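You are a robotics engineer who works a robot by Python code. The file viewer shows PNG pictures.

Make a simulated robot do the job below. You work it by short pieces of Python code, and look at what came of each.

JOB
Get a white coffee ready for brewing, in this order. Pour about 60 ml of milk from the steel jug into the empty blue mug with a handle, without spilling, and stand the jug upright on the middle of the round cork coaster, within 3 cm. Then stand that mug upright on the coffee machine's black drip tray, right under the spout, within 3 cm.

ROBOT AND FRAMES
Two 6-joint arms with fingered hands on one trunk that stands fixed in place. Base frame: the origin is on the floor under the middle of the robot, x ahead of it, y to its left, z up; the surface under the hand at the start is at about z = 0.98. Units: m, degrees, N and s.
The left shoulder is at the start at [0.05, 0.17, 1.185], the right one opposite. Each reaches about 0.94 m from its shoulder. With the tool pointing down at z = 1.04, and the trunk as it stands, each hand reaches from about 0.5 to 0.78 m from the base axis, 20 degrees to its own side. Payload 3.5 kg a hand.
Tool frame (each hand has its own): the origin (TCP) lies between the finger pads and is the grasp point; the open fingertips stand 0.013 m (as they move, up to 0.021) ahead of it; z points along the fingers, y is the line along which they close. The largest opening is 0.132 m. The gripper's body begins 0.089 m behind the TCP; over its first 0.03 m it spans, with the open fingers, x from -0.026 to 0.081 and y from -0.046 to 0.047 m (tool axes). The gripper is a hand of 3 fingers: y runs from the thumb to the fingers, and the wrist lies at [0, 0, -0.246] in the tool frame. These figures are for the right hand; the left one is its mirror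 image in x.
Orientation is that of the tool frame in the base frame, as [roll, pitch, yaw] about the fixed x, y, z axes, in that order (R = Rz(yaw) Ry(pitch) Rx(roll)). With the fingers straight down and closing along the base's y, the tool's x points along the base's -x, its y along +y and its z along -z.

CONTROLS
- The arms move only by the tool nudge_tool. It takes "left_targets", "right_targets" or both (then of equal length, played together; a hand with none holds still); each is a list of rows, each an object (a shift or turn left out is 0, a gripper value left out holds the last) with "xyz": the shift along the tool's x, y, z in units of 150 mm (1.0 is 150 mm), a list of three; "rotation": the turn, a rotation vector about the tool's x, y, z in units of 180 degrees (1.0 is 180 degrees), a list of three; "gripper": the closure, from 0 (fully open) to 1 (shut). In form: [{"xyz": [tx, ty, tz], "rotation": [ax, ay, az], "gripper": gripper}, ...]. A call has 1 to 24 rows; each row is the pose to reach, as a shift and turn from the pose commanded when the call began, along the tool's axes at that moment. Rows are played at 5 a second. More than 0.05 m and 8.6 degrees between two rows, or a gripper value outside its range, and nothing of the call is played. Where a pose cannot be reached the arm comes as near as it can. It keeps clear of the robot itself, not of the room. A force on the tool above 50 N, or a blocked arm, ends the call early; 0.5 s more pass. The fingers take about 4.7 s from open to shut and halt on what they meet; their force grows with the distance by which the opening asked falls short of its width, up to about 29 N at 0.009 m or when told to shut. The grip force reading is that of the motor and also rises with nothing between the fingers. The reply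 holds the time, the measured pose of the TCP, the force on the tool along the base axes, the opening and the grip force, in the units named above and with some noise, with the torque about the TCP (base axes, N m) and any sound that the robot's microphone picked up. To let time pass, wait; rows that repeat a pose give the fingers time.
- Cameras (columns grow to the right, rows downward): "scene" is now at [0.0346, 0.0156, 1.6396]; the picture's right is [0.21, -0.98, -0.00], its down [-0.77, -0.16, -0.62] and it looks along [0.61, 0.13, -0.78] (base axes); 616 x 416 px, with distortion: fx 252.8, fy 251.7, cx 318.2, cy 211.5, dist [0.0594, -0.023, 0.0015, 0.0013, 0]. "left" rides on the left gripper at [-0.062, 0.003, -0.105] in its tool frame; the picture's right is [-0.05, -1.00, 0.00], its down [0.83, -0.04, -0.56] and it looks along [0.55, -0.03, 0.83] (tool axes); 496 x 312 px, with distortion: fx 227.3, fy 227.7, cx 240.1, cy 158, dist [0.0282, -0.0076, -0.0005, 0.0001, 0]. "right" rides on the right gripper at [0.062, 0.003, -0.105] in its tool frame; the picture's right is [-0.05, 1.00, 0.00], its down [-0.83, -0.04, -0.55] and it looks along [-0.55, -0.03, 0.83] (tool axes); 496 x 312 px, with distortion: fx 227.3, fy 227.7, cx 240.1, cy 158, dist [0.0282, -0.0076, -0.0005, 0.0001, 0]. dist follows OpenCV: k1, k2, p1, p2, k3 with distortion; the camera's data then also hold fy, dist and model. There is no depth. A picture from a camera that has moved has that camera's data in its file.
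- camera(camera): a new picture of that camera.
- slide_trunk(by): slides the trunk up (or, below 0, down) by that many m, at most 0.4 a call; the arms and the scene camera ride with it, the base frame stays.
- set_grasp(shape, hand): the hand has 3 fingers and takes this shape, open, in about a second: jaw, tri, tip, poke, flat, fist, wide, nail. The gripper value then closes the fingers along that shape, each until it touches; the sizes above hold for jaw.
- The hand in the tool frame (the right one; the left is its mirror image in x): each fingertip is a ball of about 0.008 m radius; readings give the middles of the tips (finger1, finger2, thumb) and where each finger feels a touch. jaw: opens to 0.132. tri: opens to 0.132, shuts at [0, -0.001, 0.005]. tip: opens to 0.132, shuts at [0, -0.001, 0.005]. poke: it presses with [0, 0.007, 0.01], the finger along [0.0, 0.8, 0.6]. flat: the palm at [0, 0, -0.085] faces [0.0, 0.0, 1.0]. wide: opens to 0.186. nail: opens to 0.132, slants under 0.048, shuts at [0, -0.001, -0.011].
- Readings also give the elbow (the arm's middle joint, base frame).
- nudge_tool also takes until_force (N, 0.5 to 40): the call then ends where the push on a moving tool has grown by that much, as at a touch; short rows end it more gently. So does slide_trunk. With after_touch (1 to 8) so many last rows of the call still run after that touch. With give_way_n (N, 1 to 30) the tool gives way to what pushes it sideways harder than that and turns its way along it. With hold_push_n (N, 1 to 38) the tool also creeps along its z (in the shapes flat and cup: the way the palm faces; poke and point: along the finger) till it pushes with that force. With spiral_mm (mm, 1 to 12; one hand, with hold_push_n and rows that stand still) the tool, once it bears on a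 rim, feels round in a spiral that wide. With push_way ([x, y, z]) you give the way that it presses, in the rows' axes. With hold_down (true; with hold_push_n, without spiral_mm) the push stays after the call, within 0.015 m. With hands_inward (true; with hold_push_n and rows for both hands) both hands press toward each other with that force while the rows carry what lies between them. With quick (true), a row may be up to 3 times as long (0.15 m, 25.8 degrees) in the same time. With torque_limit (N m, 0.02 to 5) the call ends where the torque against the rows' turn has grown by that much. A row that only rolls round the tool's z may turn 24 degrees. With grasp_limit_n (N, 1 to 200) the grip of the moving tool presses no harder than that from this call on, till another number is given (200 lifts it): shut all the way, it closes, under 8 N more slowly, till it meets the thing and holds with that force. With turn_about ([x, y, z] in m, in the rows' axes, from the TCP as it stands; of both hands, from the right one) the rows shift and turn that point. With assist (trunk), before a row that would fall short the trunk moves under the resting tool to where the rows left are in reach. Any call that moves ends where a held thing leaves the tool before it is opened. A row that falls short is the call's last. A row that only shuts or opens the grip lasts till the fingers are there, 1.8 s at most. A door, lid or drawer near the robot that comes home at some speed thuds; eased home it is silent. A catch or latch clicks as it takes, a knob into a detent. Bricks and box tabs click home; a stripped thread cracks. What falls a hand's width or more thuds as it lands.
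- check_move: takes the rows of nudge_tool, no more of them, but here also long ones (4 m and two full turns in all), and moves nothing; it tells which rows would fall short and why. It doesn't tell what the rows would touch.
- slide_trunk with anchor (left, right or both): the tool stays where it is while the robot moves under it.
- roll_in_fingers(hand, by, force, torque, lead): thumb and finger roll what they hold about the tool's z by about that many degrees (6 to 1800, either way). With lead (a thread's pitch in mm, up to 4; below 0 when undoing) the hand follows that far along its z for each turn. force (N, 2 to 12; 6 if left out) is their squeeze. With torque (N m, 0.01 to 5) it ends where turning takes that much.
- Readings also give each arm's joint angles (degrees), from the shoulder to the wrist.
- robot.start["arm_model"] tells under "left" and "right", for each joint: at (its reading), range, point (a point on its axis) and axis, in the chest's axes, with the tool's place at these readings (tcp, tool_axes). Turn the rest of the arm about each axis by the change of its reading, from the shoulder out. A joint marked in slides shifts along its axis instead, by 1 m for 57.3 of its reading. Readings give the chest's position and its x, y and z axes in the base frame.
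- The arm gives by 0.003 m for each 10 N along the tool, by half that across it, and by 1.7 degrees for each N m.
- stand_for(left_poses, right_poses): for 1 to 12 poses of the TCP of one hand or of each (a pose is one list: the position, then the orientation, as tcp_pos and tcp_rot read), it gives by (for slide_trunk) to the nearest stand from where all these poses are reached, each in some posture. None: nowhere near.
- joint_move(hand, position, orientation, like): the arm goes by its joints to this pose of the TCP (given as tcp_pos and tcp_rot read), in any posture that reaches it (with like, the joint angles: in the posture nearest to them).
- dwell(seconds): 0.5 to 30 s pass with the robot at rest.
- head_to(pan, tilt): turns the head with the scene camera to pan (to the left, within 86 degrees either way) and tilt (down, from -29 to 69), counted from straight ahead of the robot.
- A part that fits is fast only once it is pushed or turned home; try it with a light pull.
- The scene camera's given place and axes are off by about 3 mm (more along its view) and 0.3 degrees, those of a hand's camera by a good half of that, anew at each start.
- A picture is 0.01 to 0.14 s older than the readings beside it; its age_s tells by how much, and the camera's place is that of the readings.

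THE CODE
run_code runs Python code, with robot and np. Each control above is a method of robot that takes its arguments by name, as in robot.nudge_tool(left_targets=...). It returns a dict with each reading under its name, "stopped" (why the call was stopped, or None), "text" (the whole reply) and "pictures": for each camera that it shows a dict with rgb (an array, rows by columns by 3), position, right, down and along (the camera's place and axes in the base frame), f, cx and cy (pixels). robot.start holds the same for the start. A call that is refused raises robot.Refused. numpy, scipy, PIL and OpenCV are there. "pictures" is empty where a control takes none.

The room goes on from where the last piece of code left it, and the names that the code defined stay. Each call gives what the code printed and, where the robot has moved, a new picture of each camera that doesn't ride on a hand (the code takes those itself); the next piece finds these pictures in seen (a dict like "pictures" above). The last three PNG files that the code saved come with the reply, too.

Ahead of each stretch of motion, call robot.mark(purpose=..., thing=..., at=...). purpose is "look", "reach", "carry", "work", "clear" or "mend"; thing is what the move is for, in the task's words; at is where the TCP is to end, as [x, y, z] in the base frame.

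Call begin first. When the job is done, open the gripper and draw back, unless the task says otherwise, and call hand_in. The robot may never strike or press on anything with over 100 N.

Request:
begin()

```text
The code runs in /workdir/runs/start0.
time: 0.0
left_tcp_pos: [0.6832, 0.17, 1.0856]
left_tcp_rot: [179.9, 0.0, 180.0]
left_ft_force: [0.8, 0.0, -1.1]
left_ft_torque: [0.0, 0.0, -0.01]
left_finger_gap: 0.1317
left_grip_force: 0.1
left_shape: jaw
left_fingertips: [[-0.0125, 0.0731, 0.0053], [0.0121, 0.074, 0.005], [0.0007, -0.0751, 0.0044]]
left_joint angles: [0.0, 103.2, 0.0, 13.2, 0.0, -103.2, 90.0]
left_elbow: [0.584, 0.1709, 1.3096]
right_tcp_pos: [0.6825, -0.1697, 1.0787]
right_tcp_rot: [180.0, 0.0, 180.0]
right_ft_force: [0.6, -0.1, -0.9]
right_ft_torque: [0.0, -0.01, -0.01]
right_finger_gap: 0.1319
right_grip_force: 0.1
right_shape: jaw
right_fingertips: [[0.012, 0.0741, 0.005], [-0.0119, 0.074, 0.0048], [-0.0008, -0.0748, 0.0045]]
right_joint angles: [0.0, 102.6, 0.0, 13.0, 0.0, -102.6, -90.0]
right_elbow: [0.5853, -0.1695, 1.3064]
trunk travel left (down, up): [-0.67, 0.04]
chest position: [-0.0, 0.0007, 1.184]
chest axes: [[1.0, 0.0, -0.0004], [0.0, 1.0, 0.0], [0.0004, 0.0, 1.0]]
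head pan, tilt: [11.9, 51.5]
at 0 s; pictures: scene
```

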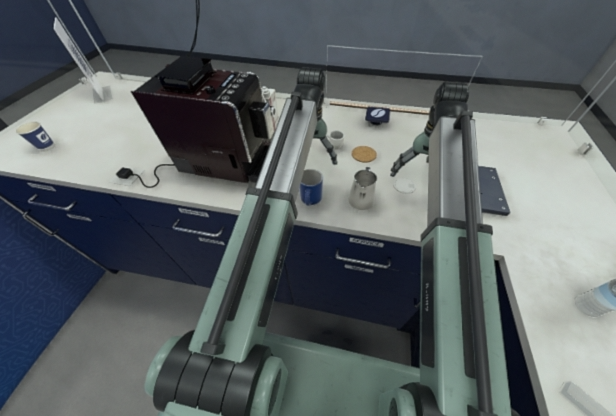

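```python
import cv2, json
from PIL import Image
print({k:v for k,v in robot.start.items() if k not in('pictures','text')})
P={}
for c in ['scene','left','right']:
    r=robot.camera(camera=c)
    p=r['pictures'][c]; P[c]=p
    print(c,{k:v for k,v in p.items() if k!='rgb'})
    s=2 if c=='scene' else 3
    Image.fromarray(p['rgb']).resize((p['rgb'].shape[1]*s,p['rgb'].shape[0]*s),Image.LANCZOS).save(c+'.png')
```

```text
{'stopped': None, 'time': 0.0, 'left_tcp_pos': [0.6832, 0.17, 1.0856], 'left_tcp_rot': [179.9, 0.0, 180.0], 'left_ft_force': [0.8, 0.0, -1.1], 'left_ft_torque': [0.0, 0.0, -0.01], 'left_finger_gap': 0.1317, 'left_grip_force': 0.1, 'left_shape': 'jaw', 'left_fingertips': [[-0.0125, 0.0731, 0.0053], [0.0121, 0.074, 0.005], [0.0007, -0.0751, 0.0044]], 'left_joint angles': [0.0, 103.2, 0.0, 13.2, 0.0, -103.2, 90.0], 'left_elbow': [0.584, 0.1709, 1.3096], 'right_tcp_pos': [0.6825, -0.1697, 1.0787], 'right_tcp_rot': [180.0, 0.0, 180.0], 'right_ft_force': [0.6, -0.1, -0.9], 'right_ft_torque': [0.0, -0.01, -0.01], 'right_finger_gap': 0.1319, 'right_grip_force': 0.1, 'right_shape': 'jaw', 'right_fingertips': [[0.012, 0.0741, 0.005], [-0.0119, 0.074, 0.0048], [-0.0008, -0.0748, 0.0045]], 'right_joint angles': [0.0, 102.6, 0.0, 13.0, 0.0, -102.6, -90.0], 'right_elbow': [0.5853, -0.1695, 1.3064], 'trunk travel left (down, up)': [-0.67, 0.04], 'chest position': [-0.0, 0.0007, 1.184], 'chest axes': [[1.0, 0.0, -0.0004], [0.0, 1.0, 0.0], [0.0004, 0.0, 1.0]], 'head pan, tilt': [11.9, 51.5], 'arm_model': {'left': {'at': [0.0, 103.21, 0.01, 13.15, 0.0, -103.2, 90.0], 'range': [[-107.0, 107.0], [38.0, 138.0], [0.0, 0.0], [0.0, 16.0], [-164.0, 164.0], [-115.0, 115.0], [-172.0, 172.0]], 'point': [[0.0496, 0.17, -0.1293], [0.0495, 0.17, 0.0007], [0.3416, 0.17, 0.0694], [0.5845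, 0.17, 0.1265], [0.5845, 0.17, 0.1265], [0.6818, 0.17, 0.1494], [0.6819, 0.17, 0.0844]], 'axis': [[-0.0004, 0.0, 1.0], [0.0, -1.0, 0.0], [0.0, 0.0, 0.0], [0.9735, 0.0, 0.2289], [-0.9735, 0.0, -0.2289], [0.0, -1.0, -0.0001], [-0.0004, -0.0001, 1.0]], 'slides': [False, False, False, True, False, False, False], 'tcp': [0.6819, 0.17, -0.097], 'tool_axes': [[-1.0, 0.0, -0.0004], [0.0, 1.0, 0.0001], [0.0004, 0.0001, -1.0]]}, 'right': {'at': [0.0, 102.61, 0.0, 13.04, 0.0, -102.61, -90.0], 'range': [[-107.0, 107.0], [38.0, 138.0], [0.0, 0.0], [0.0, 16.0], [-164.0, 164.0], [-115.0, 115.0], [-172.0, 172.0]], 'point': [[0.0496, -0.17, -0.1293], [0.0495, -0.17, 0.0007], [0.3423, -0.17, 0.0663], [0.5838, -0.17, 0.1205], [0.5838, -0.17, 0.1205], [0.6814, -0.17, 0.1424], [0.6814, -0.17, 0.0774]], 'axis': [[0.0004, 0.0, -1.0], [0.0, -1.0, 0.0], [0.0, 0.0, 0.0], [0.9758, 0.0, 0.2188], [0.9758, 0.0, 0.2188], [0.0, -1.0, 0.0], [0.0004, 0.0, -1.0]], 'slides': [False, False, False, True, False, False, False], 'tcp': [0.6815, -0.17, -0.104], 'tool_axes': [[-1.0, 0.0001, -0.0004], [0.0001, 1.0, 0.0], [0.0004, 0.0, -1.0]]}}}
scene {'position': array([0.0346, 0.0156, 1.6396]), 'right': array([ 2.070e-01, -9.783e-01, -1.000e-04]), 'down': array([-0.7662, -0.1621, -0.6219]), 'along': array([ 0.6084,  0.1288, -0.7831]), 'f': 252.8, 'cx': 318.2, 'cy': 211.5, 'fy': 251.7, 'dist': array([ 0.0594, -0.023 ,  0.0015,  0.0013,  0.    ]), 'model': 'radial', 'age_s': 0.05}
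left {'position': array([0.7432, 0.1739, 1.192 ]), 'right': array([ 0.052 , -0.9987, -0.001 ]), 'down': array([-0.8313, -0.0438,  0.5541]), 'along': array([-0.5533, -0.028 , -0.8325]), 'f': 227.3, 'cx': 240.1, 'cy': 158.0, 'fy': 227.7, 'dist': array([ 0.0282, -0.0076, -0.0005,  0.0001,  0.    ]), 'model': 'radial', 'age_s': 0.032}
right {'position': array([ 0.6199, -0.1661,  1.1834]), 'right': array([5.180e-02, 9.986e-01, 4.000e-04]), 'down': array([ 0.8306, -0.0433,  0.5551]), 'along': array([ 0.5545, -0.0285, -0.8318]), 'f': 227.3, 'cx': 240.1, 'cy': 158.0, 'fy': 227.7, 'dist': array([ 0.0282, -0.0076, -0.0005,  0.0001,  0.    ]), 'model': 'radial', 'age_s': 0.047}
at 0 s; pictures: scene.png, left.png, right.png
```

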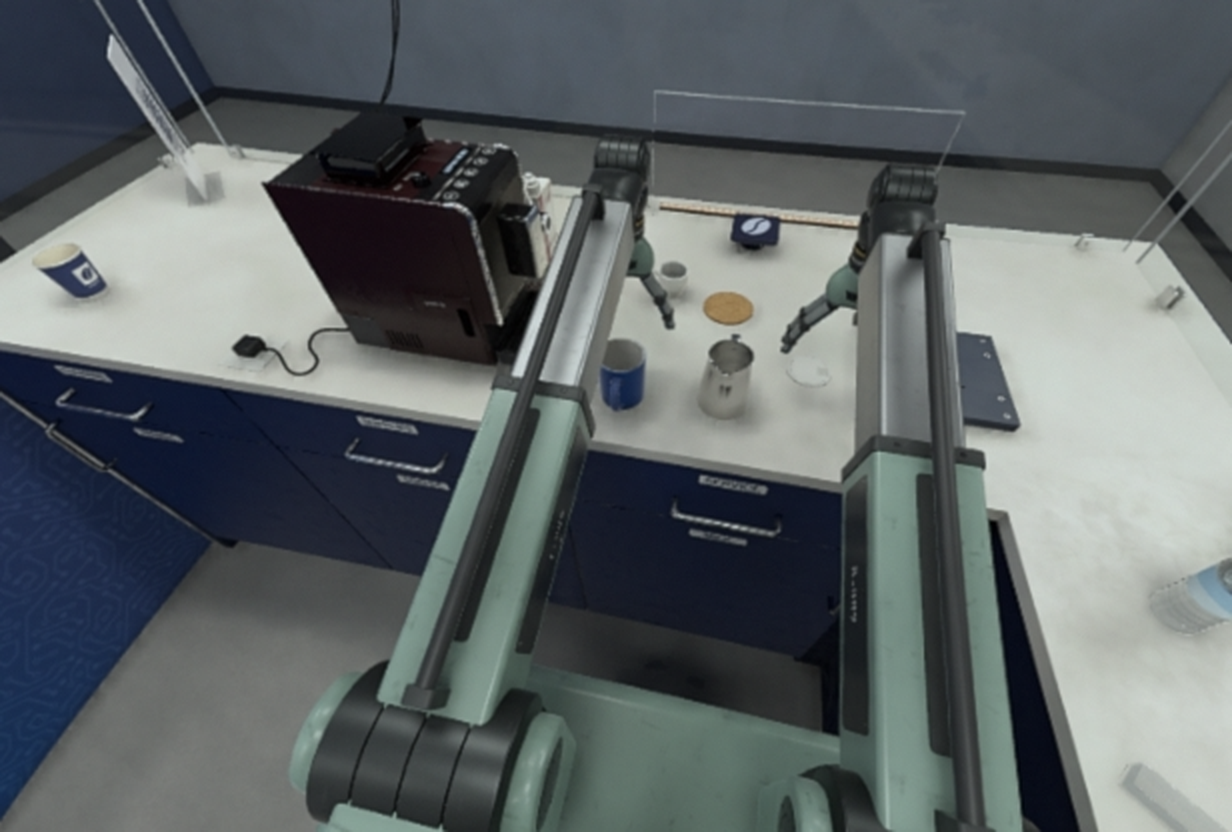

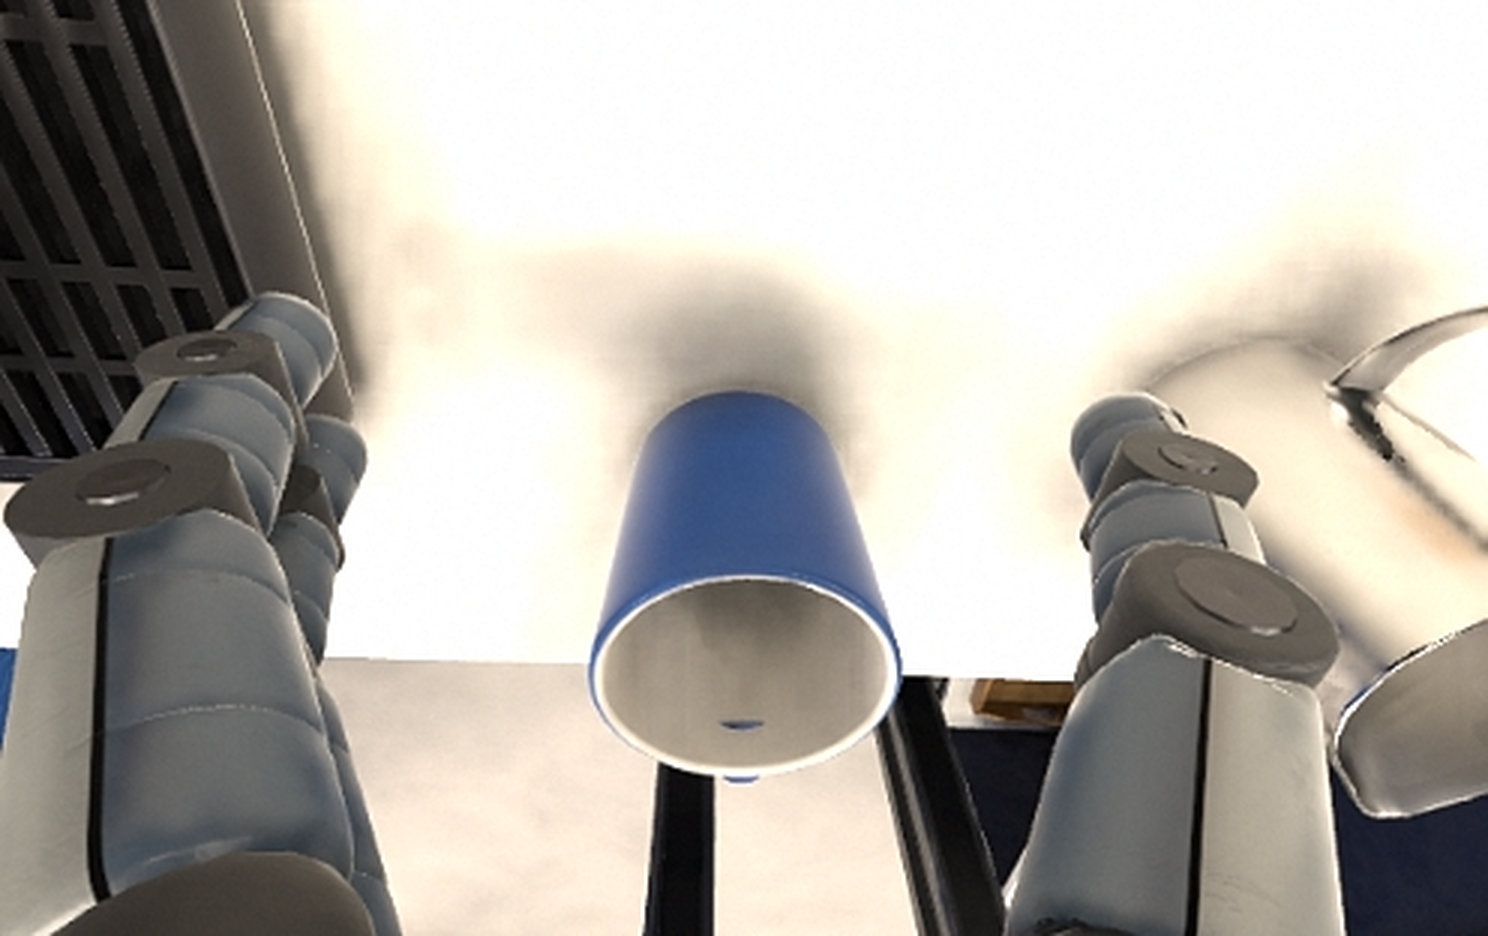

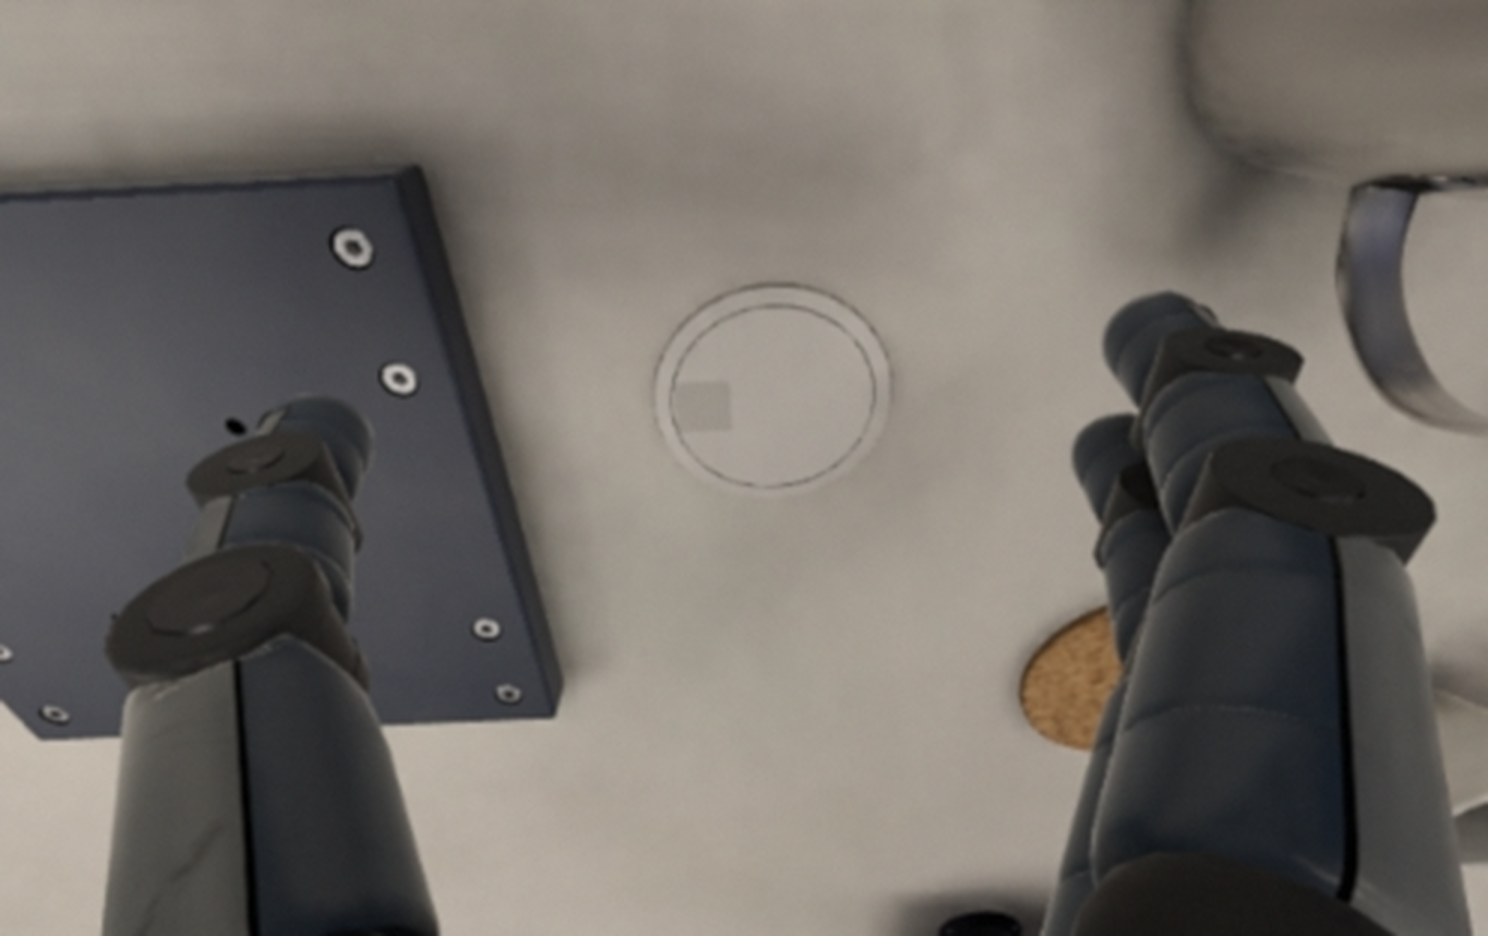

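```python
def avg(c,n=6):
    ims=[]
    for i in range(n):
        p=robot.camera(camera=c)['pictures'][c]; ims.append(p['rgb'].astype(float))
    p=dict(p); p['rgb']=np.clip(np.mean(ims,0),0,255).astype(np.uint8); return p
def K(p): return np.array([[p['f'],0,p['cx']],[0,p['fy'],p['cy']],[0,0,1]])
def Rc(p): return np.array([p['right'],p['down'],p['along']]).T
def ray(p,u,v):
    x=cv2.undistortPoints(np.array([[[u,v]]],float),K(p),np.array(p['dist'],float))[0,0]
    d=Rc(p)@np.array([x[0],x[1],1]); return d/np.linalg.norm(d)
def onz(p,u,v,z):
    d=ray(p,u,v); o=np.array(p['position']); return o+d*(z-o[2])/d[2]
def proj(p,X):
    X=np.atleast_2d(np.array(X,float)); Xc=(X-p['position'])@Rc(p)
    uv,_=cv2.projectPoints(Xc,np.zeros(3),np.zeros(3),K(p),np.array(p['dist'],float)); return uv[:,0]
def tri(obs):
    A=np.zeros((3,3));b=np.zeros(3)
    for p,u,v in obs:
        d=ray(p,u,v);M=np.eye(3)-np.outer(d,d);A+=M;b+=M@p['position']
    X=np.linalg.solve(A,b)
    return X,[np.round(proj(p,X)[0]-[u,v],1) for p,u,v in obs]
def crop(p,x0,y0,x1,y1,s,name,pts=None,gamma=1.0,grid=10):
    im=p['rgb'][y0:y1,x0:x1]
    im=(255*(im/255.)**gamma).astype(np.uint8)
    im=np.array(Image.fromarray(im).resize(((x1-x0)*s,(y1-y0)*s),Image.BICUBIC))
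    if grid:
      for x in range((x0//grid+1)*grid,x1,grid):
        X=int((x-x0+.5)*s); cv2.line(im,(X,0),(X,8),(255,0,0),1); cv2.putText(im,str(x),(X-12,20),0,.38,(255,0,0),1)
      for y in range((y0//grid+1)*grid,y1,grid):
        Y=int((y-y0+.5)*s); cv2.line(im,(0,Y),(8,Y),(255,0,0),1); cv2.putText(im,str(y),(10,Y+4),0,.38,(255,0,0),1)
    if pts is not None:
        for u,v in pts: cv2.circle(im,(int((u-x0+.5)*s),int((v-y0+.5)*s)),1,(255,0,0),-1)
    Image.fromarray(im).save(name)
S0=avg('scene');L0=avg('left');R0=avg('right')
crop(S0,285,115,425,225,9,'a.png')
crop(S0,170,50,320,200,7,'b.png',gamma=.6)
```

```text
at 0 s; pictures: a.png, b.png
```

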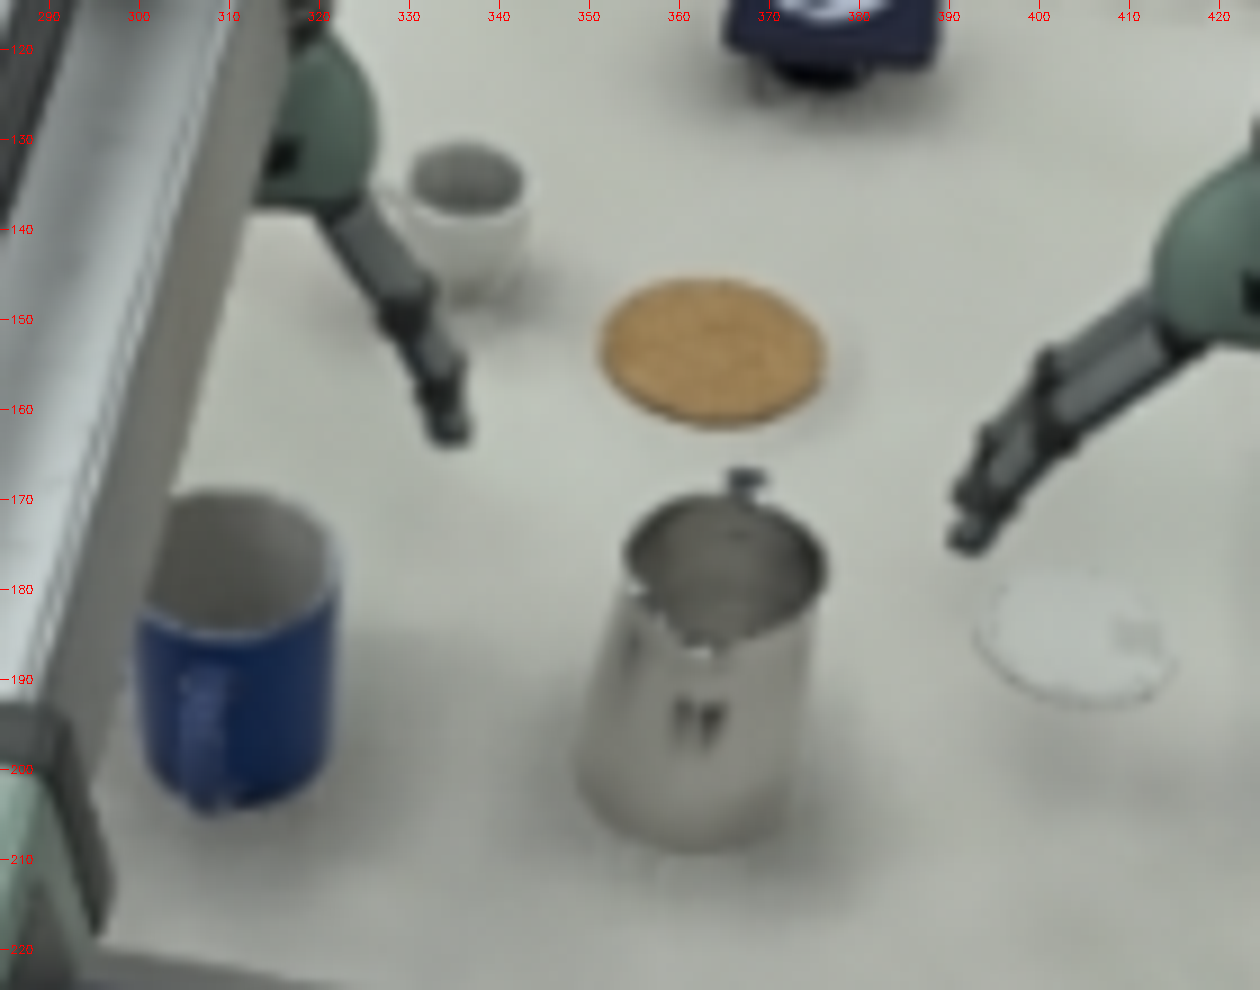

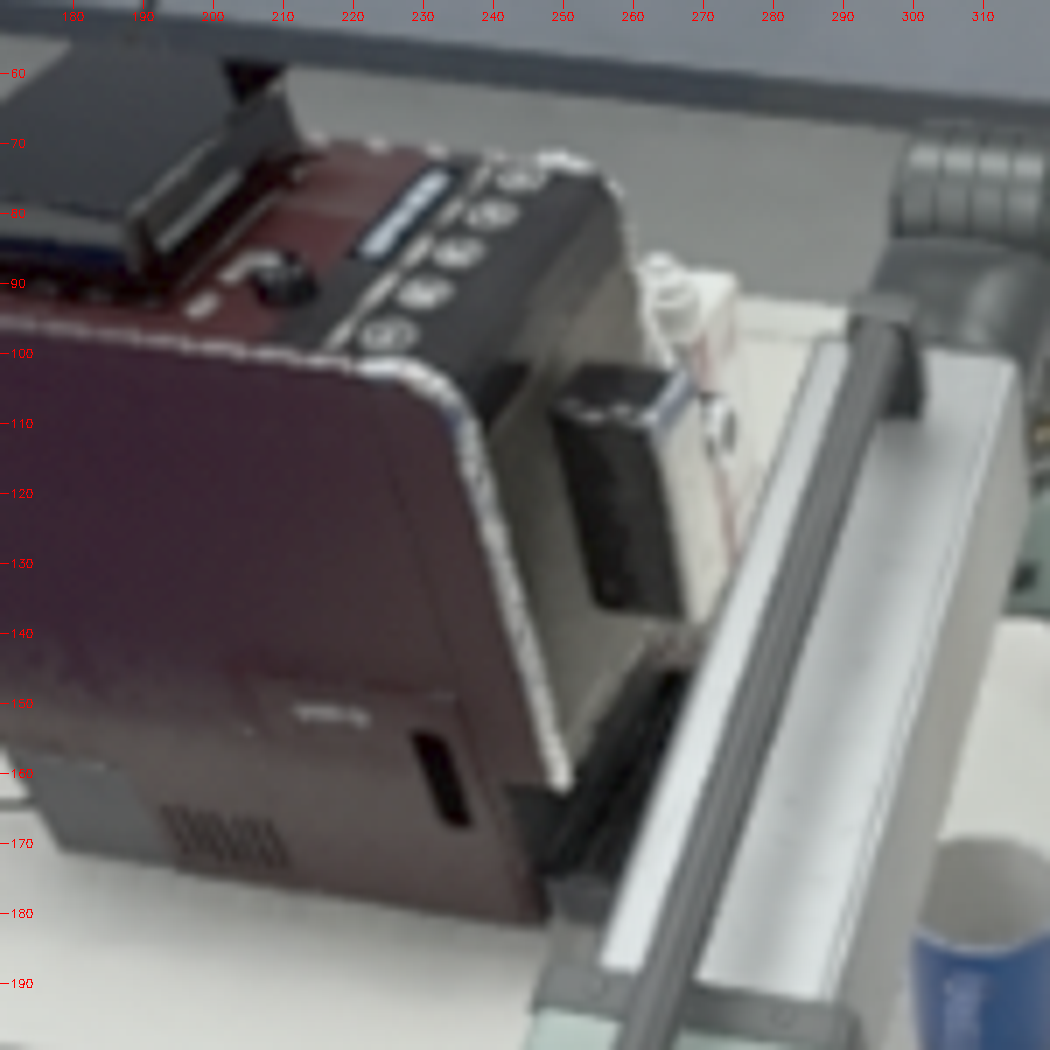

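```python
# grommet, coaster, plate corners
print('grommet',tri([(S0,404,185.3),(R0,773/3-.33,392/3-.33)]))
print('mug rim c',tri([(S0,311.3,177),(L0,745/3-.33,672/3-.33)]))
crop(S0,460,150,530,225,12,'a.png')
crop(L0,170,110,330,280,6,'b.png')
crop(L0,350,80,496,290,5,'c.png',gamma=2)
```

```text
grommet (array([ 0.72142969, -0.15294168,  0.98632381]), [array([0.4, 0.4]), array([1.7, 1.1])])
mug rim c (array([0.60655701, 0.16007155, 1.07552119]), [array([-0.3, -0. ]), array([ 1.1, -0.2])])
at 0 s; pictures: a.png, b.png, c.png
```

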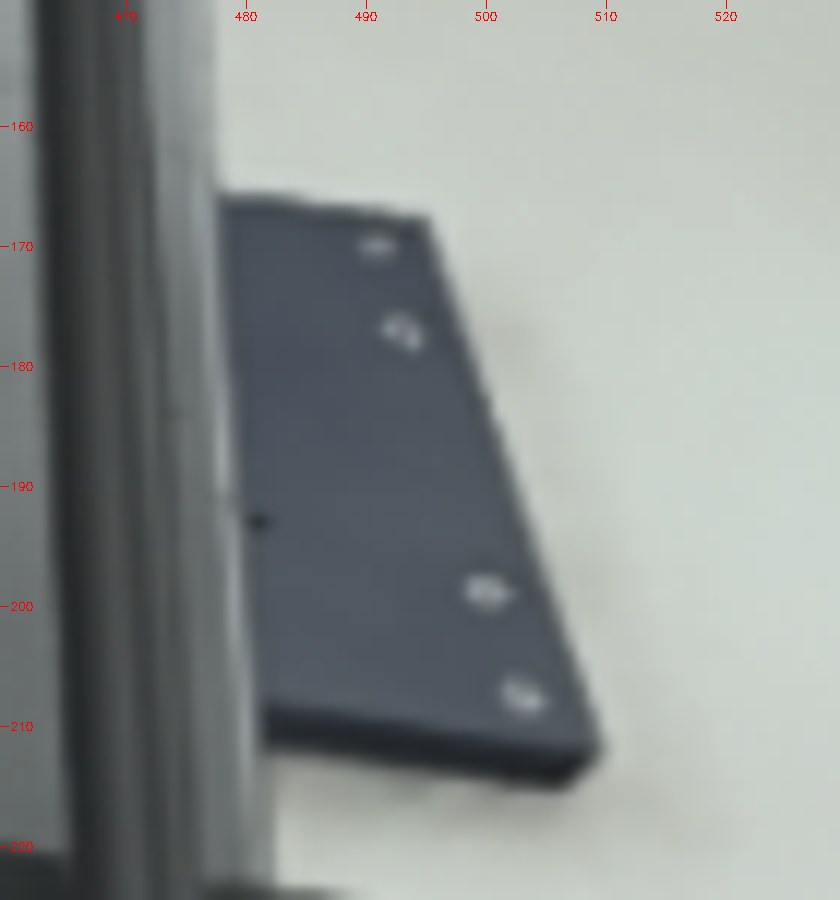

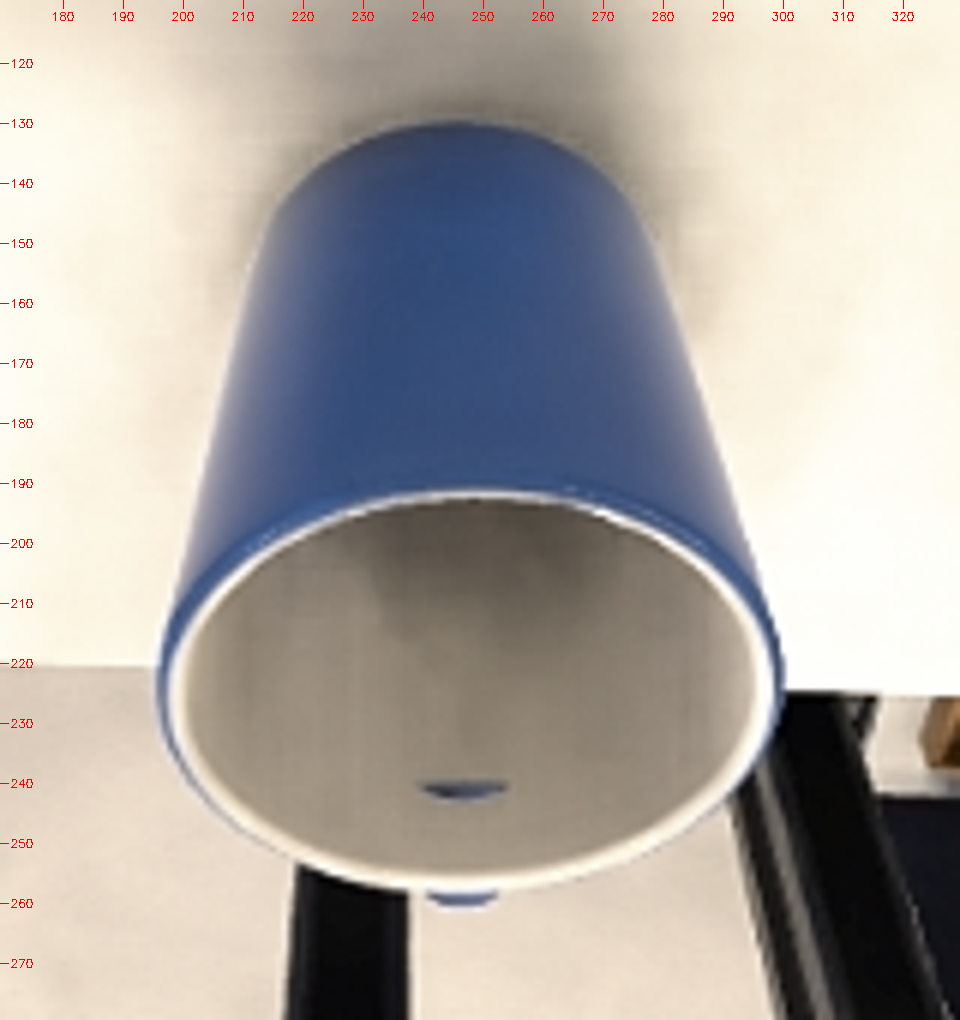

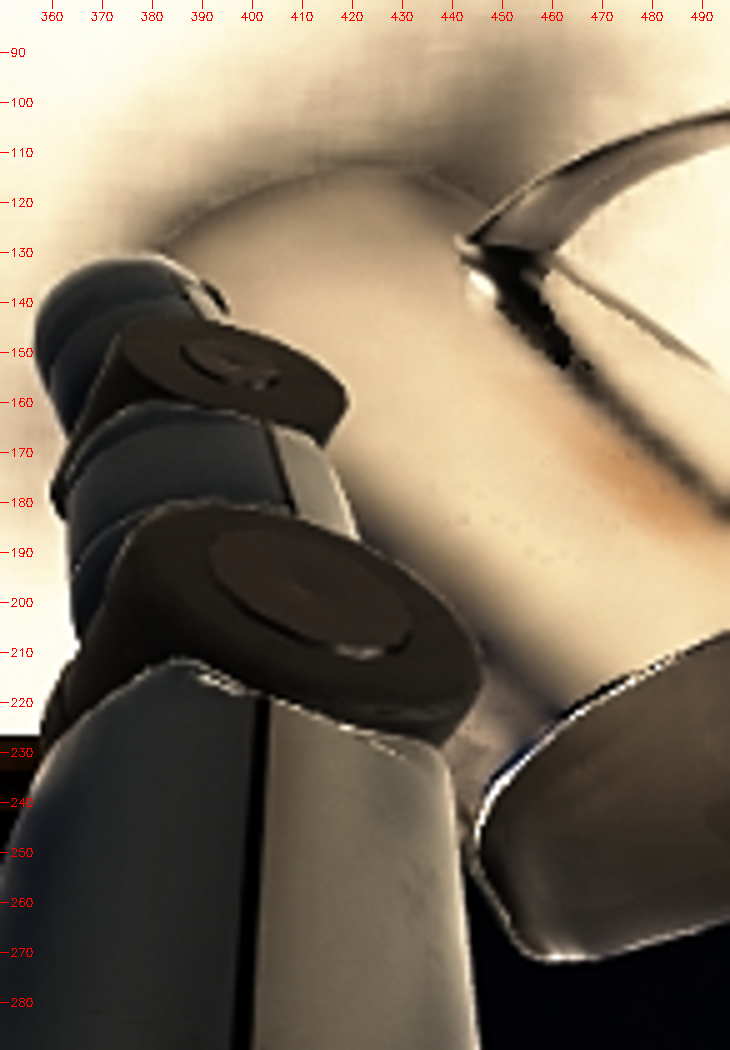

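```python
from scipy.optimize import least_squares
def circ(c,r,n=90):
    a=np.linspace(0,2*np.pi,n); return np.c_[c[0]+r*np.cos(a),c[1]+r*np.sin(a),np.full(n,c[2])]
def fitc(obs,x0,fixz=None):
    def res(x):
        z=fixz if fixz is not None else x[2]
        o=[]
        for p,pts in obs:
            for u,v in pts:
                X=onz(p,u,v,z); d=np.linalg.norm(X-p['position'])
                o.append((np.hypot(X[0]-x[0],X[1]-x[1])-x[3])/d*p['f'])
        return o
    s=least_squares(res,x0); return np.round(s.x,4),np.round(s.fun,1)
def cp(x0,y0,s,pts): return [(x0+u/s-.5,y0+v/s-.5) for u,v in pts]
mr=[(L0,cp(170,110,6,[(160,690),(782,680),(470,488),(470,893),(300,867),(640,860),(250,553),(690,550)])),(S0,cp(285,115,9,[(240,486),(340,560),(225,642),(145,615),(310,618),(305,502)]))]
print('mug rim',fitc(mr,[.6,.16,1.07,.04]))
mb=[(L0,cp(170,110,6,[(460,121),(360,140),(290,190),(560,142),(620,190)])),(S0,cp(285,115,9,[(150,755),(175,790),(260,805),(300,785),(325,750)]))]
print('mug base',fitc(mb,[.6,.16,.98,.04]),fitc(mb,[.6,.16,.98,.04],.98))
jr=[(L0,cp(350,80,5,[(728,632),(640,672),(560,718),(500,775),(475,840)])),(S0,cp(285,115,9,[(622,555),(650,512),(720,493),(790,512),(828,570),(805,615),(770,637)]))]
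print('jug rim',fitc(jr,[.6,.0,1.08,.04]))
jb=[(L0,cp(350,80,5,[(160,245),(220,203),(300,170),(380,160),(450,180)])),(S0,cp(285,115,9,[(575,770),(600,818),(690,852),(760,832),(792,790)])),(R0,cp(0,0,3,[(1190,70),(1215,130),(1270,165),(1340,183)]))]
print('jug base',fitc(jb,[.6,.0,.98,.04]),fitc(jb,[.6,.0,.98,.04],.98))
co=[(S0,cp(285,115,9,[(598,350),(710,277),(826,355),(715,424),(630,300),(795,305),(630,398),(795,402)])),(R0,cp(0,0,3,[(1022,690),(1050,637),(1100,608),(1040,730),(1085,749)]))]
print('coaster',fitc(co,[.8,.0,.98,.04]),fitc(co,[.8,.0,.98,.04],.985))
print('spout',tri([(L0,)+cp(350,80,5,[(548,960)])[0],(S0,)+cp(285,115,9,[(700,655)])[0]]))
print('plate hole',tri([(S0,481,193),(R0,235/3-.33,426/3-.33)]), tri([(S0,491,170),(R0,54/3-.33,714/3-.33)]))
print('edge',onz(L0,170,220.5,.98),onz(L0,329,225.5,.98),onz(S0,297,220.5,.98),onz(S0,420,239,.98))
print('cup',onz(S0,336,145,.98))
```

```text
mug rim (array([0.6035, 0.1611, 1.0781, 0.0384]), array([ 0.4,  0.9, -0.3, -1. ,  0.4, -0.1, -0.3, -0.4,  0.5, -0.3,  0.3,
        0.5,  0. ,  0.6]))
mug base (array([0.6047, 0.1615, 0.9862, 0.0364]), array([-0.3, -0.1,  0.1,  0.3,  0.2, -0.2,  0.3,  0.3, -0.3, -0.7])) (array([0.6046, 0.1614, 0.98  , 0.0342]), array([-1.1, -0.4,  0.9,  0.1,  1.1,  0.2, -0.1, -0.6, -0.8, -0.3]))
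jug rim (array([ 0.6239, -0.0078,  1.0915,  0.0354]), array([-0.3, -0.3,  0.5,  0.4, -0.5, -0.1, -0.1,  0.2,  0.3, -0.2, -0.3,
        0.5]))
jug base (array([ 0.6244, -0.0083,  0.9829,  0.042 ]), array([-0.3,  0. ,  0.3,  0.4, -0.2, -0. , -0. , -0.4, -0.7, -0.4,  1.7,
       -0.6, -2.2,  1.5])) (array([ 0.6256, -0.009 ,  0.98  ,  0.0401]), array([-0.8, -0.7, -0.4,  0.1,  0.3,  0.6,  0.4, -0.2, -0.5,  0. ,  1.1,
       -1. , -1.7,  3.1]))
coaster (array([0.8742, 0.0062, 0.9794, 0.0516]), array([-0.2,  2.1,  0.1, -2.1,  0.7,  1.5, -1.3, -1.8, -0.8,  1.2,  1.2,
       -1.1, -0.3])) (array([0.867 , 0.0041, 0.8638, 0.0518]), array([ 0.1,  2.1, -0.6, -2.3,  0.9,  1.1, -1.1, -2.4, -0.2,  1.5,  0.8,
       -0.8, -0.8]))
spout (array([ 0.57952804, -0.00405813,  1.09075909]), [array([-0.3, -0.1]), array([ 0., -0.])])
plate hole (array([ 0.76779246, -0.40895729,  0.93373472]), [array([-7.8,  4. ]), array([-20.6,  12.2])]) (array([ 0.84149401, -0.44592713,  1.00509716]), [array([-0.1,  0.4]), array([-0.3,  1.1])])
edge [0.49511328 0.2569786  0.98      ] [0.49682134 0.03802278 0.98      ] [0.49627861 0.18353068 0.98      ] [ 0.50644704 -0.20023793  0.98      ]
cup [0.91289777 0.12524523 0.98      ]
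at 0 s; pictures: none, as the robot has not moved
```

```python
from scipy.spatial.transform import Rotation as Ro
def Rof(e): return Ro.from_euler('xyz',e,degrees=True).as_matrix()
st=robot.start
def toolray(p,u,v,hand):
    R=Rof(st[hand+'_tcp_rot']);t=np.array(st[hand+'_tcp_pos'])
    return R.T@(p['position']-t),R.T@ray(p,u,v)
for h in [.009,.011,.013]:
    out=[]
    for (u,v),x in [((1188,457),0),((210,348),-.012),((1237,595),0),((122,481),-.012)]:
        o,d=toolray(L0,u/3-.5,v/3-.5,'left'); out.append(np.round(o+d*(x-h-o[0])/d[0],4))
    print(h,out)
for (u,v),x in [((5,520),-.023),((232,462),-.023),((1130,570),-.011),((1338,630),-.011),((270,853),-.023),((375,930),-.023),((80,934),-.023)]:
    o,d=toolray(L0,u/3-.5,v/3-.5,'left'); print(np.round(o+d*(x-o[0])/d[0],4))
def onx(p,u,v,x):
    d=ray(p,u,v); o=np.array(p['position']); return o+d*(x-o[0])/d[0]
def ony(p,u,v,y):
    d=ray(p,u,v); o=np.array(p['position']); return o+d*(y-o[1])/d[1]
print('thumb in scene',[np.round(onx(S0,u,v,.683)-st['left_tcp_pos'],4) for u,v in cp(285,115,9,[(448,428),(442,385),(407,310),(338,212)])])
print('coaster',fitc(co[:1],[.8,.0,.98,.04],.987))
print('machine base',onz(S0,247.5,181.5,.983),onz(S0,178,171,.983))
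print('tray',[np.round(onz(L0,u/3,v/3,z),3) for z in(.99,1.0,1.01) for u,v in [(240,0),(352,395),(0,482)]])
crop(R0,380,0,496,200,5,'a.png')
crop(L0,0,0,140,180,6,'b.png',gamma=.6)
crop(S0,400,70,500,240,6,'c.png',gamma=.7)
```

```text
0.009 [array([-0.009 , -0.0682, -0.0194]), array([-0.021 ,  0.0679, -0.0233]), array([-0.009 , -0.0564, -0.0494]), array([-0.021 ,  0.0579, -0.053 ])]
0.011 [array([-0.011 , -0.0654, -0.0228]), array([-0.023 ,  0.0646, -0.0276]), array([-0.011 , -0.0541, -0.0516]), array([-0.023 ,  0.0551, -0.0557])]
0.013 [array([-0.013 , -0.0625, -0.0262]), array([-0.025 ,  0.0613, -0.0319]), array([-0.013 , -0.0517, -0.0538]), array([-0.025 ,  0.0523, -0.0585])]
[-0.023   0.0599 -0.0617]
[-0.023   0.0479 -0.052 ]
[-0.011  -0.0442 -0.0482]
[-0.011  -0.0614 -0.0562]
[-0.023   0.0254 -0.0875]
[-0.023   0.0187 -0.091 ]
[-0.023   0.0319 -0.0913]
thumb in scene [array([-0.0002, -0.0716, -0.0015]), array([-0.0002, -0.0684,  0.0181]), array([-0.0002, -0.0544,  0.0491]), array([-0.0002, -0.0291,  0.0859])]
coaster (array([0.873 , 0.007 , 1.059 , 0.0504]), array([ 0. ,  0.3, -0. ,  0.2, -0.5,  0.2,  0.3, -0.4]))
machine base [0.62879827 0.40505774 0.983     ] [0.62679181 0.6773763  0.983     ]
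tray [array([0.739, 0.289, 0.99 ]), array([0.634, 0.289, 0.99 ]), array([0.592, 0.42 , 0.99 ]), array([0.739, 0.284, 1.   ]), array([0.639, 0.284, 1.   ]), array([0.6  , 0.408, 1.   ]), array([0.74 , 0.278, 1.01 ]), array([0.644, 0.278, 1.01 ]), array([0.607, 0.396, 1.01 ])]
at 0 s; pictures: a.png, b.png, c.png
```

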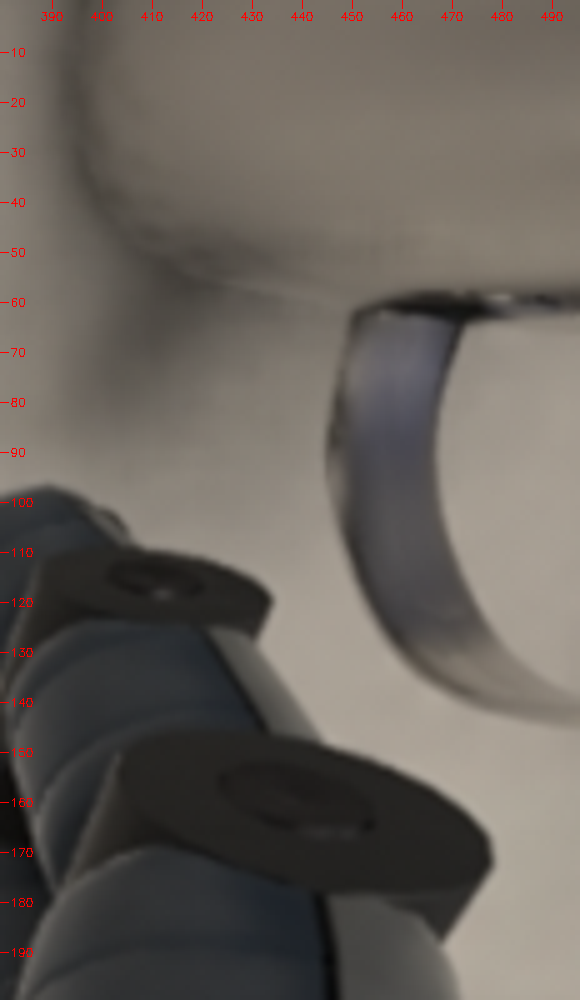

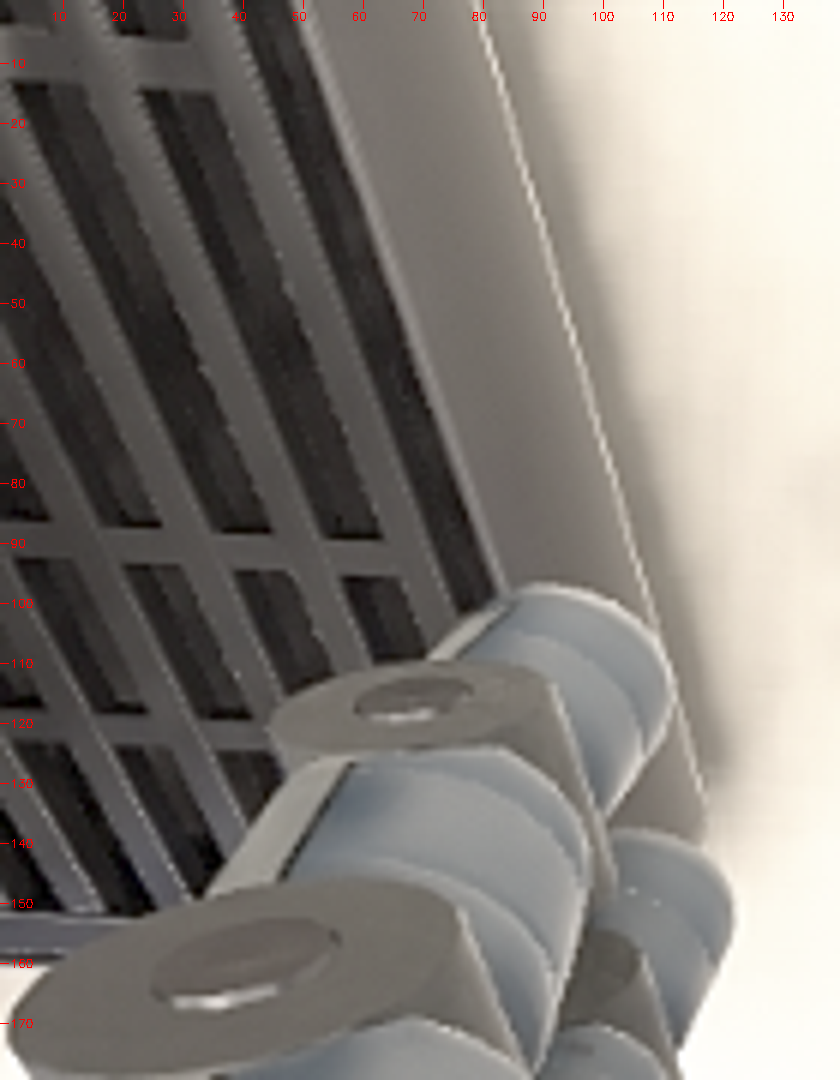

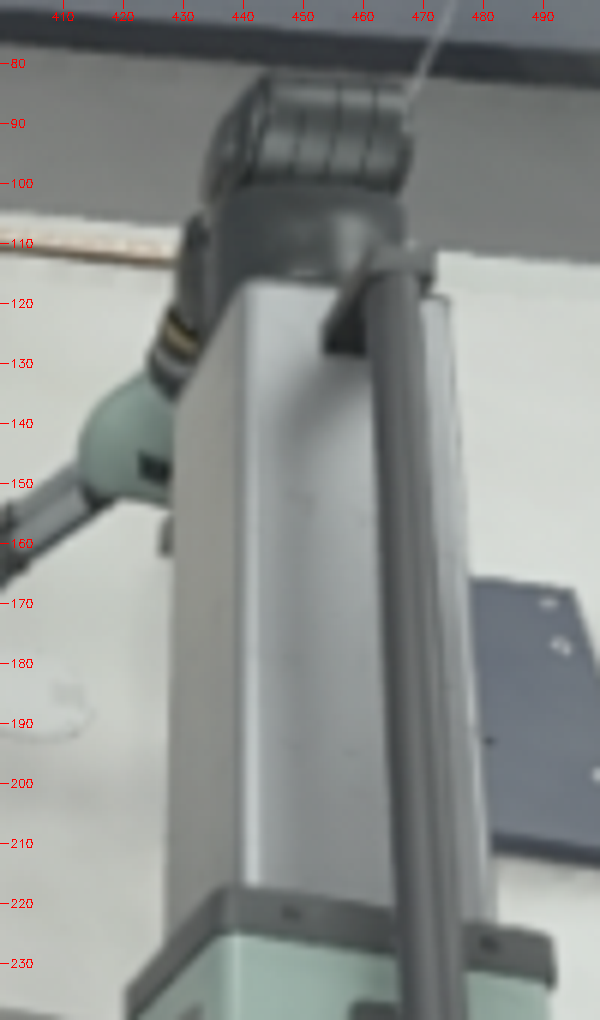

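```python
JC=np.array([.624,-.008]);ZT=.983
print('R outer edge',[np.round(ony(R0,u,v,-.006),3).tolist() for u,v in [(472,64),(466,85),(469,110),(477,127),(495,139)]])
print('R near edge',[np.round(ony(R0,u,v,-.019),3).tolist() for u,v in [(449,62),(445,88),(450,114),(461,131),(478,141),(495,144)]])
print('L near edge',[np.round(ony(L0,u,v,-.006),3).tolist() for u,v in [(442,128),(455,116),(470,108),(495,101.5)]])
print('L far edge',[np.round(ony(L0,u,v,-.019),3).tolist() for u,v in [(460,129),(470,119),(480,112),(495,106.5)]])
print('S handle',[np.round(onz(S0,u,v,z),3).tolist() for z in (1.06,1.07,1.08) for u,v in [(365,166.5),(369.6,167)]])
print('tray top',[np.round(ony(L0,u,v,y),3).tolist() for y in(.285,.293) for u,v in [(51,0),(84,97)]])
print('tray near',[np.round(onx(L0,0,160,.63),3)],np.round(onx(S0,249,175,.63),3),np.round(onx(S0,256,175.5,.63),3),np.round(onx(S0,256,181.5,.63),3))
print('front',[np.round(onx(S0,u,v,.628),3).tolist() for u,v in [(251,162),(237,110),(228,102),(170,95),(242,162)]])
print('far top',[np.round(ony(S0,u,v,.385),3).tolist() for u,v in [(258,77),(264,100)]])
print('block',[np.round(ony(S0,u,v,.385),3).tolist() for u,v in [(248.5,108),(255,136.5),(252.5,101.5)]])
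print('block',[np.round(onx(S0,u,v,.715),3).tolist() for u,v in [(248.5,108),(262,111),(267.5,138),(255,136.5)]])
print('mug handle',[np.round(ony(L0,246.3,260.7,.161),3)],[np.round(onz(S0,307,189,z),3) for z in(1.06,1.065,1.07)],np.round(onx(L0,246.5,240.5,.569),3))
```

```text
R outer edge [[0.664, -0.006, 1.012], [0.678, -0.006, 1.015], [0.692, -0.006, 1.027], [0.7, -0.006, 1.038], [0.701, -0.006, 1.052]]
R near edge [[0.663, -0.019, 1.008], [0.679, -0.019, 1.014], [0.694, -0.019, 1.028], [0.7, -0.019, 1.041], [0.701, -0.019, 1.055], [0.697, -0.019, 1.064]]
L near edge [[0.663, -0.006, 1.01], [0.676, -0.006, 1.015], [0.685, -0.006, 1.022], [0.695, -0.006, 1.035]]
L far edge [[0.664, -0.019, 1.013], [0.674, -0.019, 1.015], [0.682, -0.019, 1.019], [0.689, -0.019, 1.026]]
S handle [[0.71, -0.004, 1.06], [0.71, -0.019, 1.06], [0.698, -0.004, 1.07], [0.699, -0.019, 1.07], [0.686, -0.003, 1.08], [0.687, -0.018, 1.08]]
tray top [[0.739, 0.285, 1.027], [0.681, 0.285, 1.028], [0.739, 0.293, 1.015], [0.677, 0.293, 1.016]]
tray near [array([0.63 , 0.359, 1.04 ])] [0.63  0.392 1.017] [0.63  0.365 1.02 ] [0.63  0.372 0.989]
front [[0.628, 0.369, 1.082], [0.628, 0.368, 1.265], [0.628, 0.388, 1.285], [0.628, 0.557, 1.284], [0.628, 0.402, 1.076]]
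far top [[0.836, 0.385, 1.261], [0.851, 0.385, 1.177]]
block [[0.725, 0.385, 1.216], [0.724, 0.385, 1.113], [0.761, 0.385, 1.218]]
block [[0.715, 0.379, 1.222], [0.715, 0.337, 1.218], [0.715, 0.335, 1.121], [0.715, 0.38, 1.12]]
mug handle [array([0.584, 0.161, 1.091])] [array([0.567, 0.164, 1.06 ]), array([0.562, 0.163, 1.065]), array([0.557, 0.162, 1.07 ])] [0.569 0.159 1.063]
at 0 s; pictures: none, as the robot has not moved
```

```python
r=robot.dwell(seconds=1.0)
print(r['text']); print([k for k in r])
r=robot.camera(camera='left'); print(r['text']); print([k for k in r])
```

```text
time: 1.0
left_tcp_pos: [0.6832, 0.1698, 1.0857]
left_tcp_rot: [179.9, 0.0, 180.0]
left_ft_force: [-0.7, -0.4, -0.5]
left_mean force: [-0.06, 0.06, -0.19]
left_ft_torque: [0.02, 0.0, -0.01]
left_finger_gap: 0.1317
left_grip_force: 0.0
left_shape: jaw
left_fingertips: [[-0.0125, 0.0731, 0.0053], [0.0121, 0.074, 0.005], [0.0007, -0.0751, 0.0044]]
left_joint angles: [0.0, 103.2, 0.0, 13.2, 0.0, -103.2, 90.0]
left_elbow: [0.584, 0.1709, 1.3096]
right_tcp_pos: [0.6829, -0.1697, 1.0787]
right_tcp_rot: [180.0, -0.1, 180.0]
right_ft_force: [-0.6, -0.3, -0.2]
right_mean force: [-0.19, 0.05, 0.01]
right_ft_torque: [-0.01, -0.02, 0.0]
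right_finger_gap: 0.1319
right_grip_force: 0.0
right_shape: jaw
right_fingertips: [[0.012, 0.0741, 0.005], [-0.0119, 0.074, 0.0048], [-0.0008, -0.0748, 0.0045]]
right_joint angles: [0.0, 102.6, 0.0, 13.1, 0.0, -102.6, -90.0]
right_elbow: [0.5857, -0.1688, 1.3035]
trunk travel left (down, up): [-0.67, 0.04]
chest position: [-0.0, 0.0007, 1.184]
chest axes: [[1.0, 0.0, -0.0004], [0.0, 1.0, 0.0], [0.0004, 0.0, 1.0]]
head pan, tilt: [11.9, 51.5]
['stopped', 'text', 'time', 'left_tcp_pos', 'left_tcp_rot', 'left_ft_force', 'left_mean force', 'left_ft_torque', 'left_finger_gap', 'left_grip_force', 'left_shape', 'left_fingertips', 'left_joint angles', 'left_elbow', 'right_tcp_pos', 'right_tcp_rot', 'right_ft_force', 'right_mean force', 'right_ft_torque', 'right_finger_gap', 'right_grip_force', 'right_shape', 'right_fingertips', 'right_joint angles', 'right_elbow', 'trunk travel left (down, up)', 'chest position', 'chest axes', 'head pan, tilt', 'pictures']
taken
['stopped', 'text', 'taken', 'pictures']
at 1 s; pictures: scene
```

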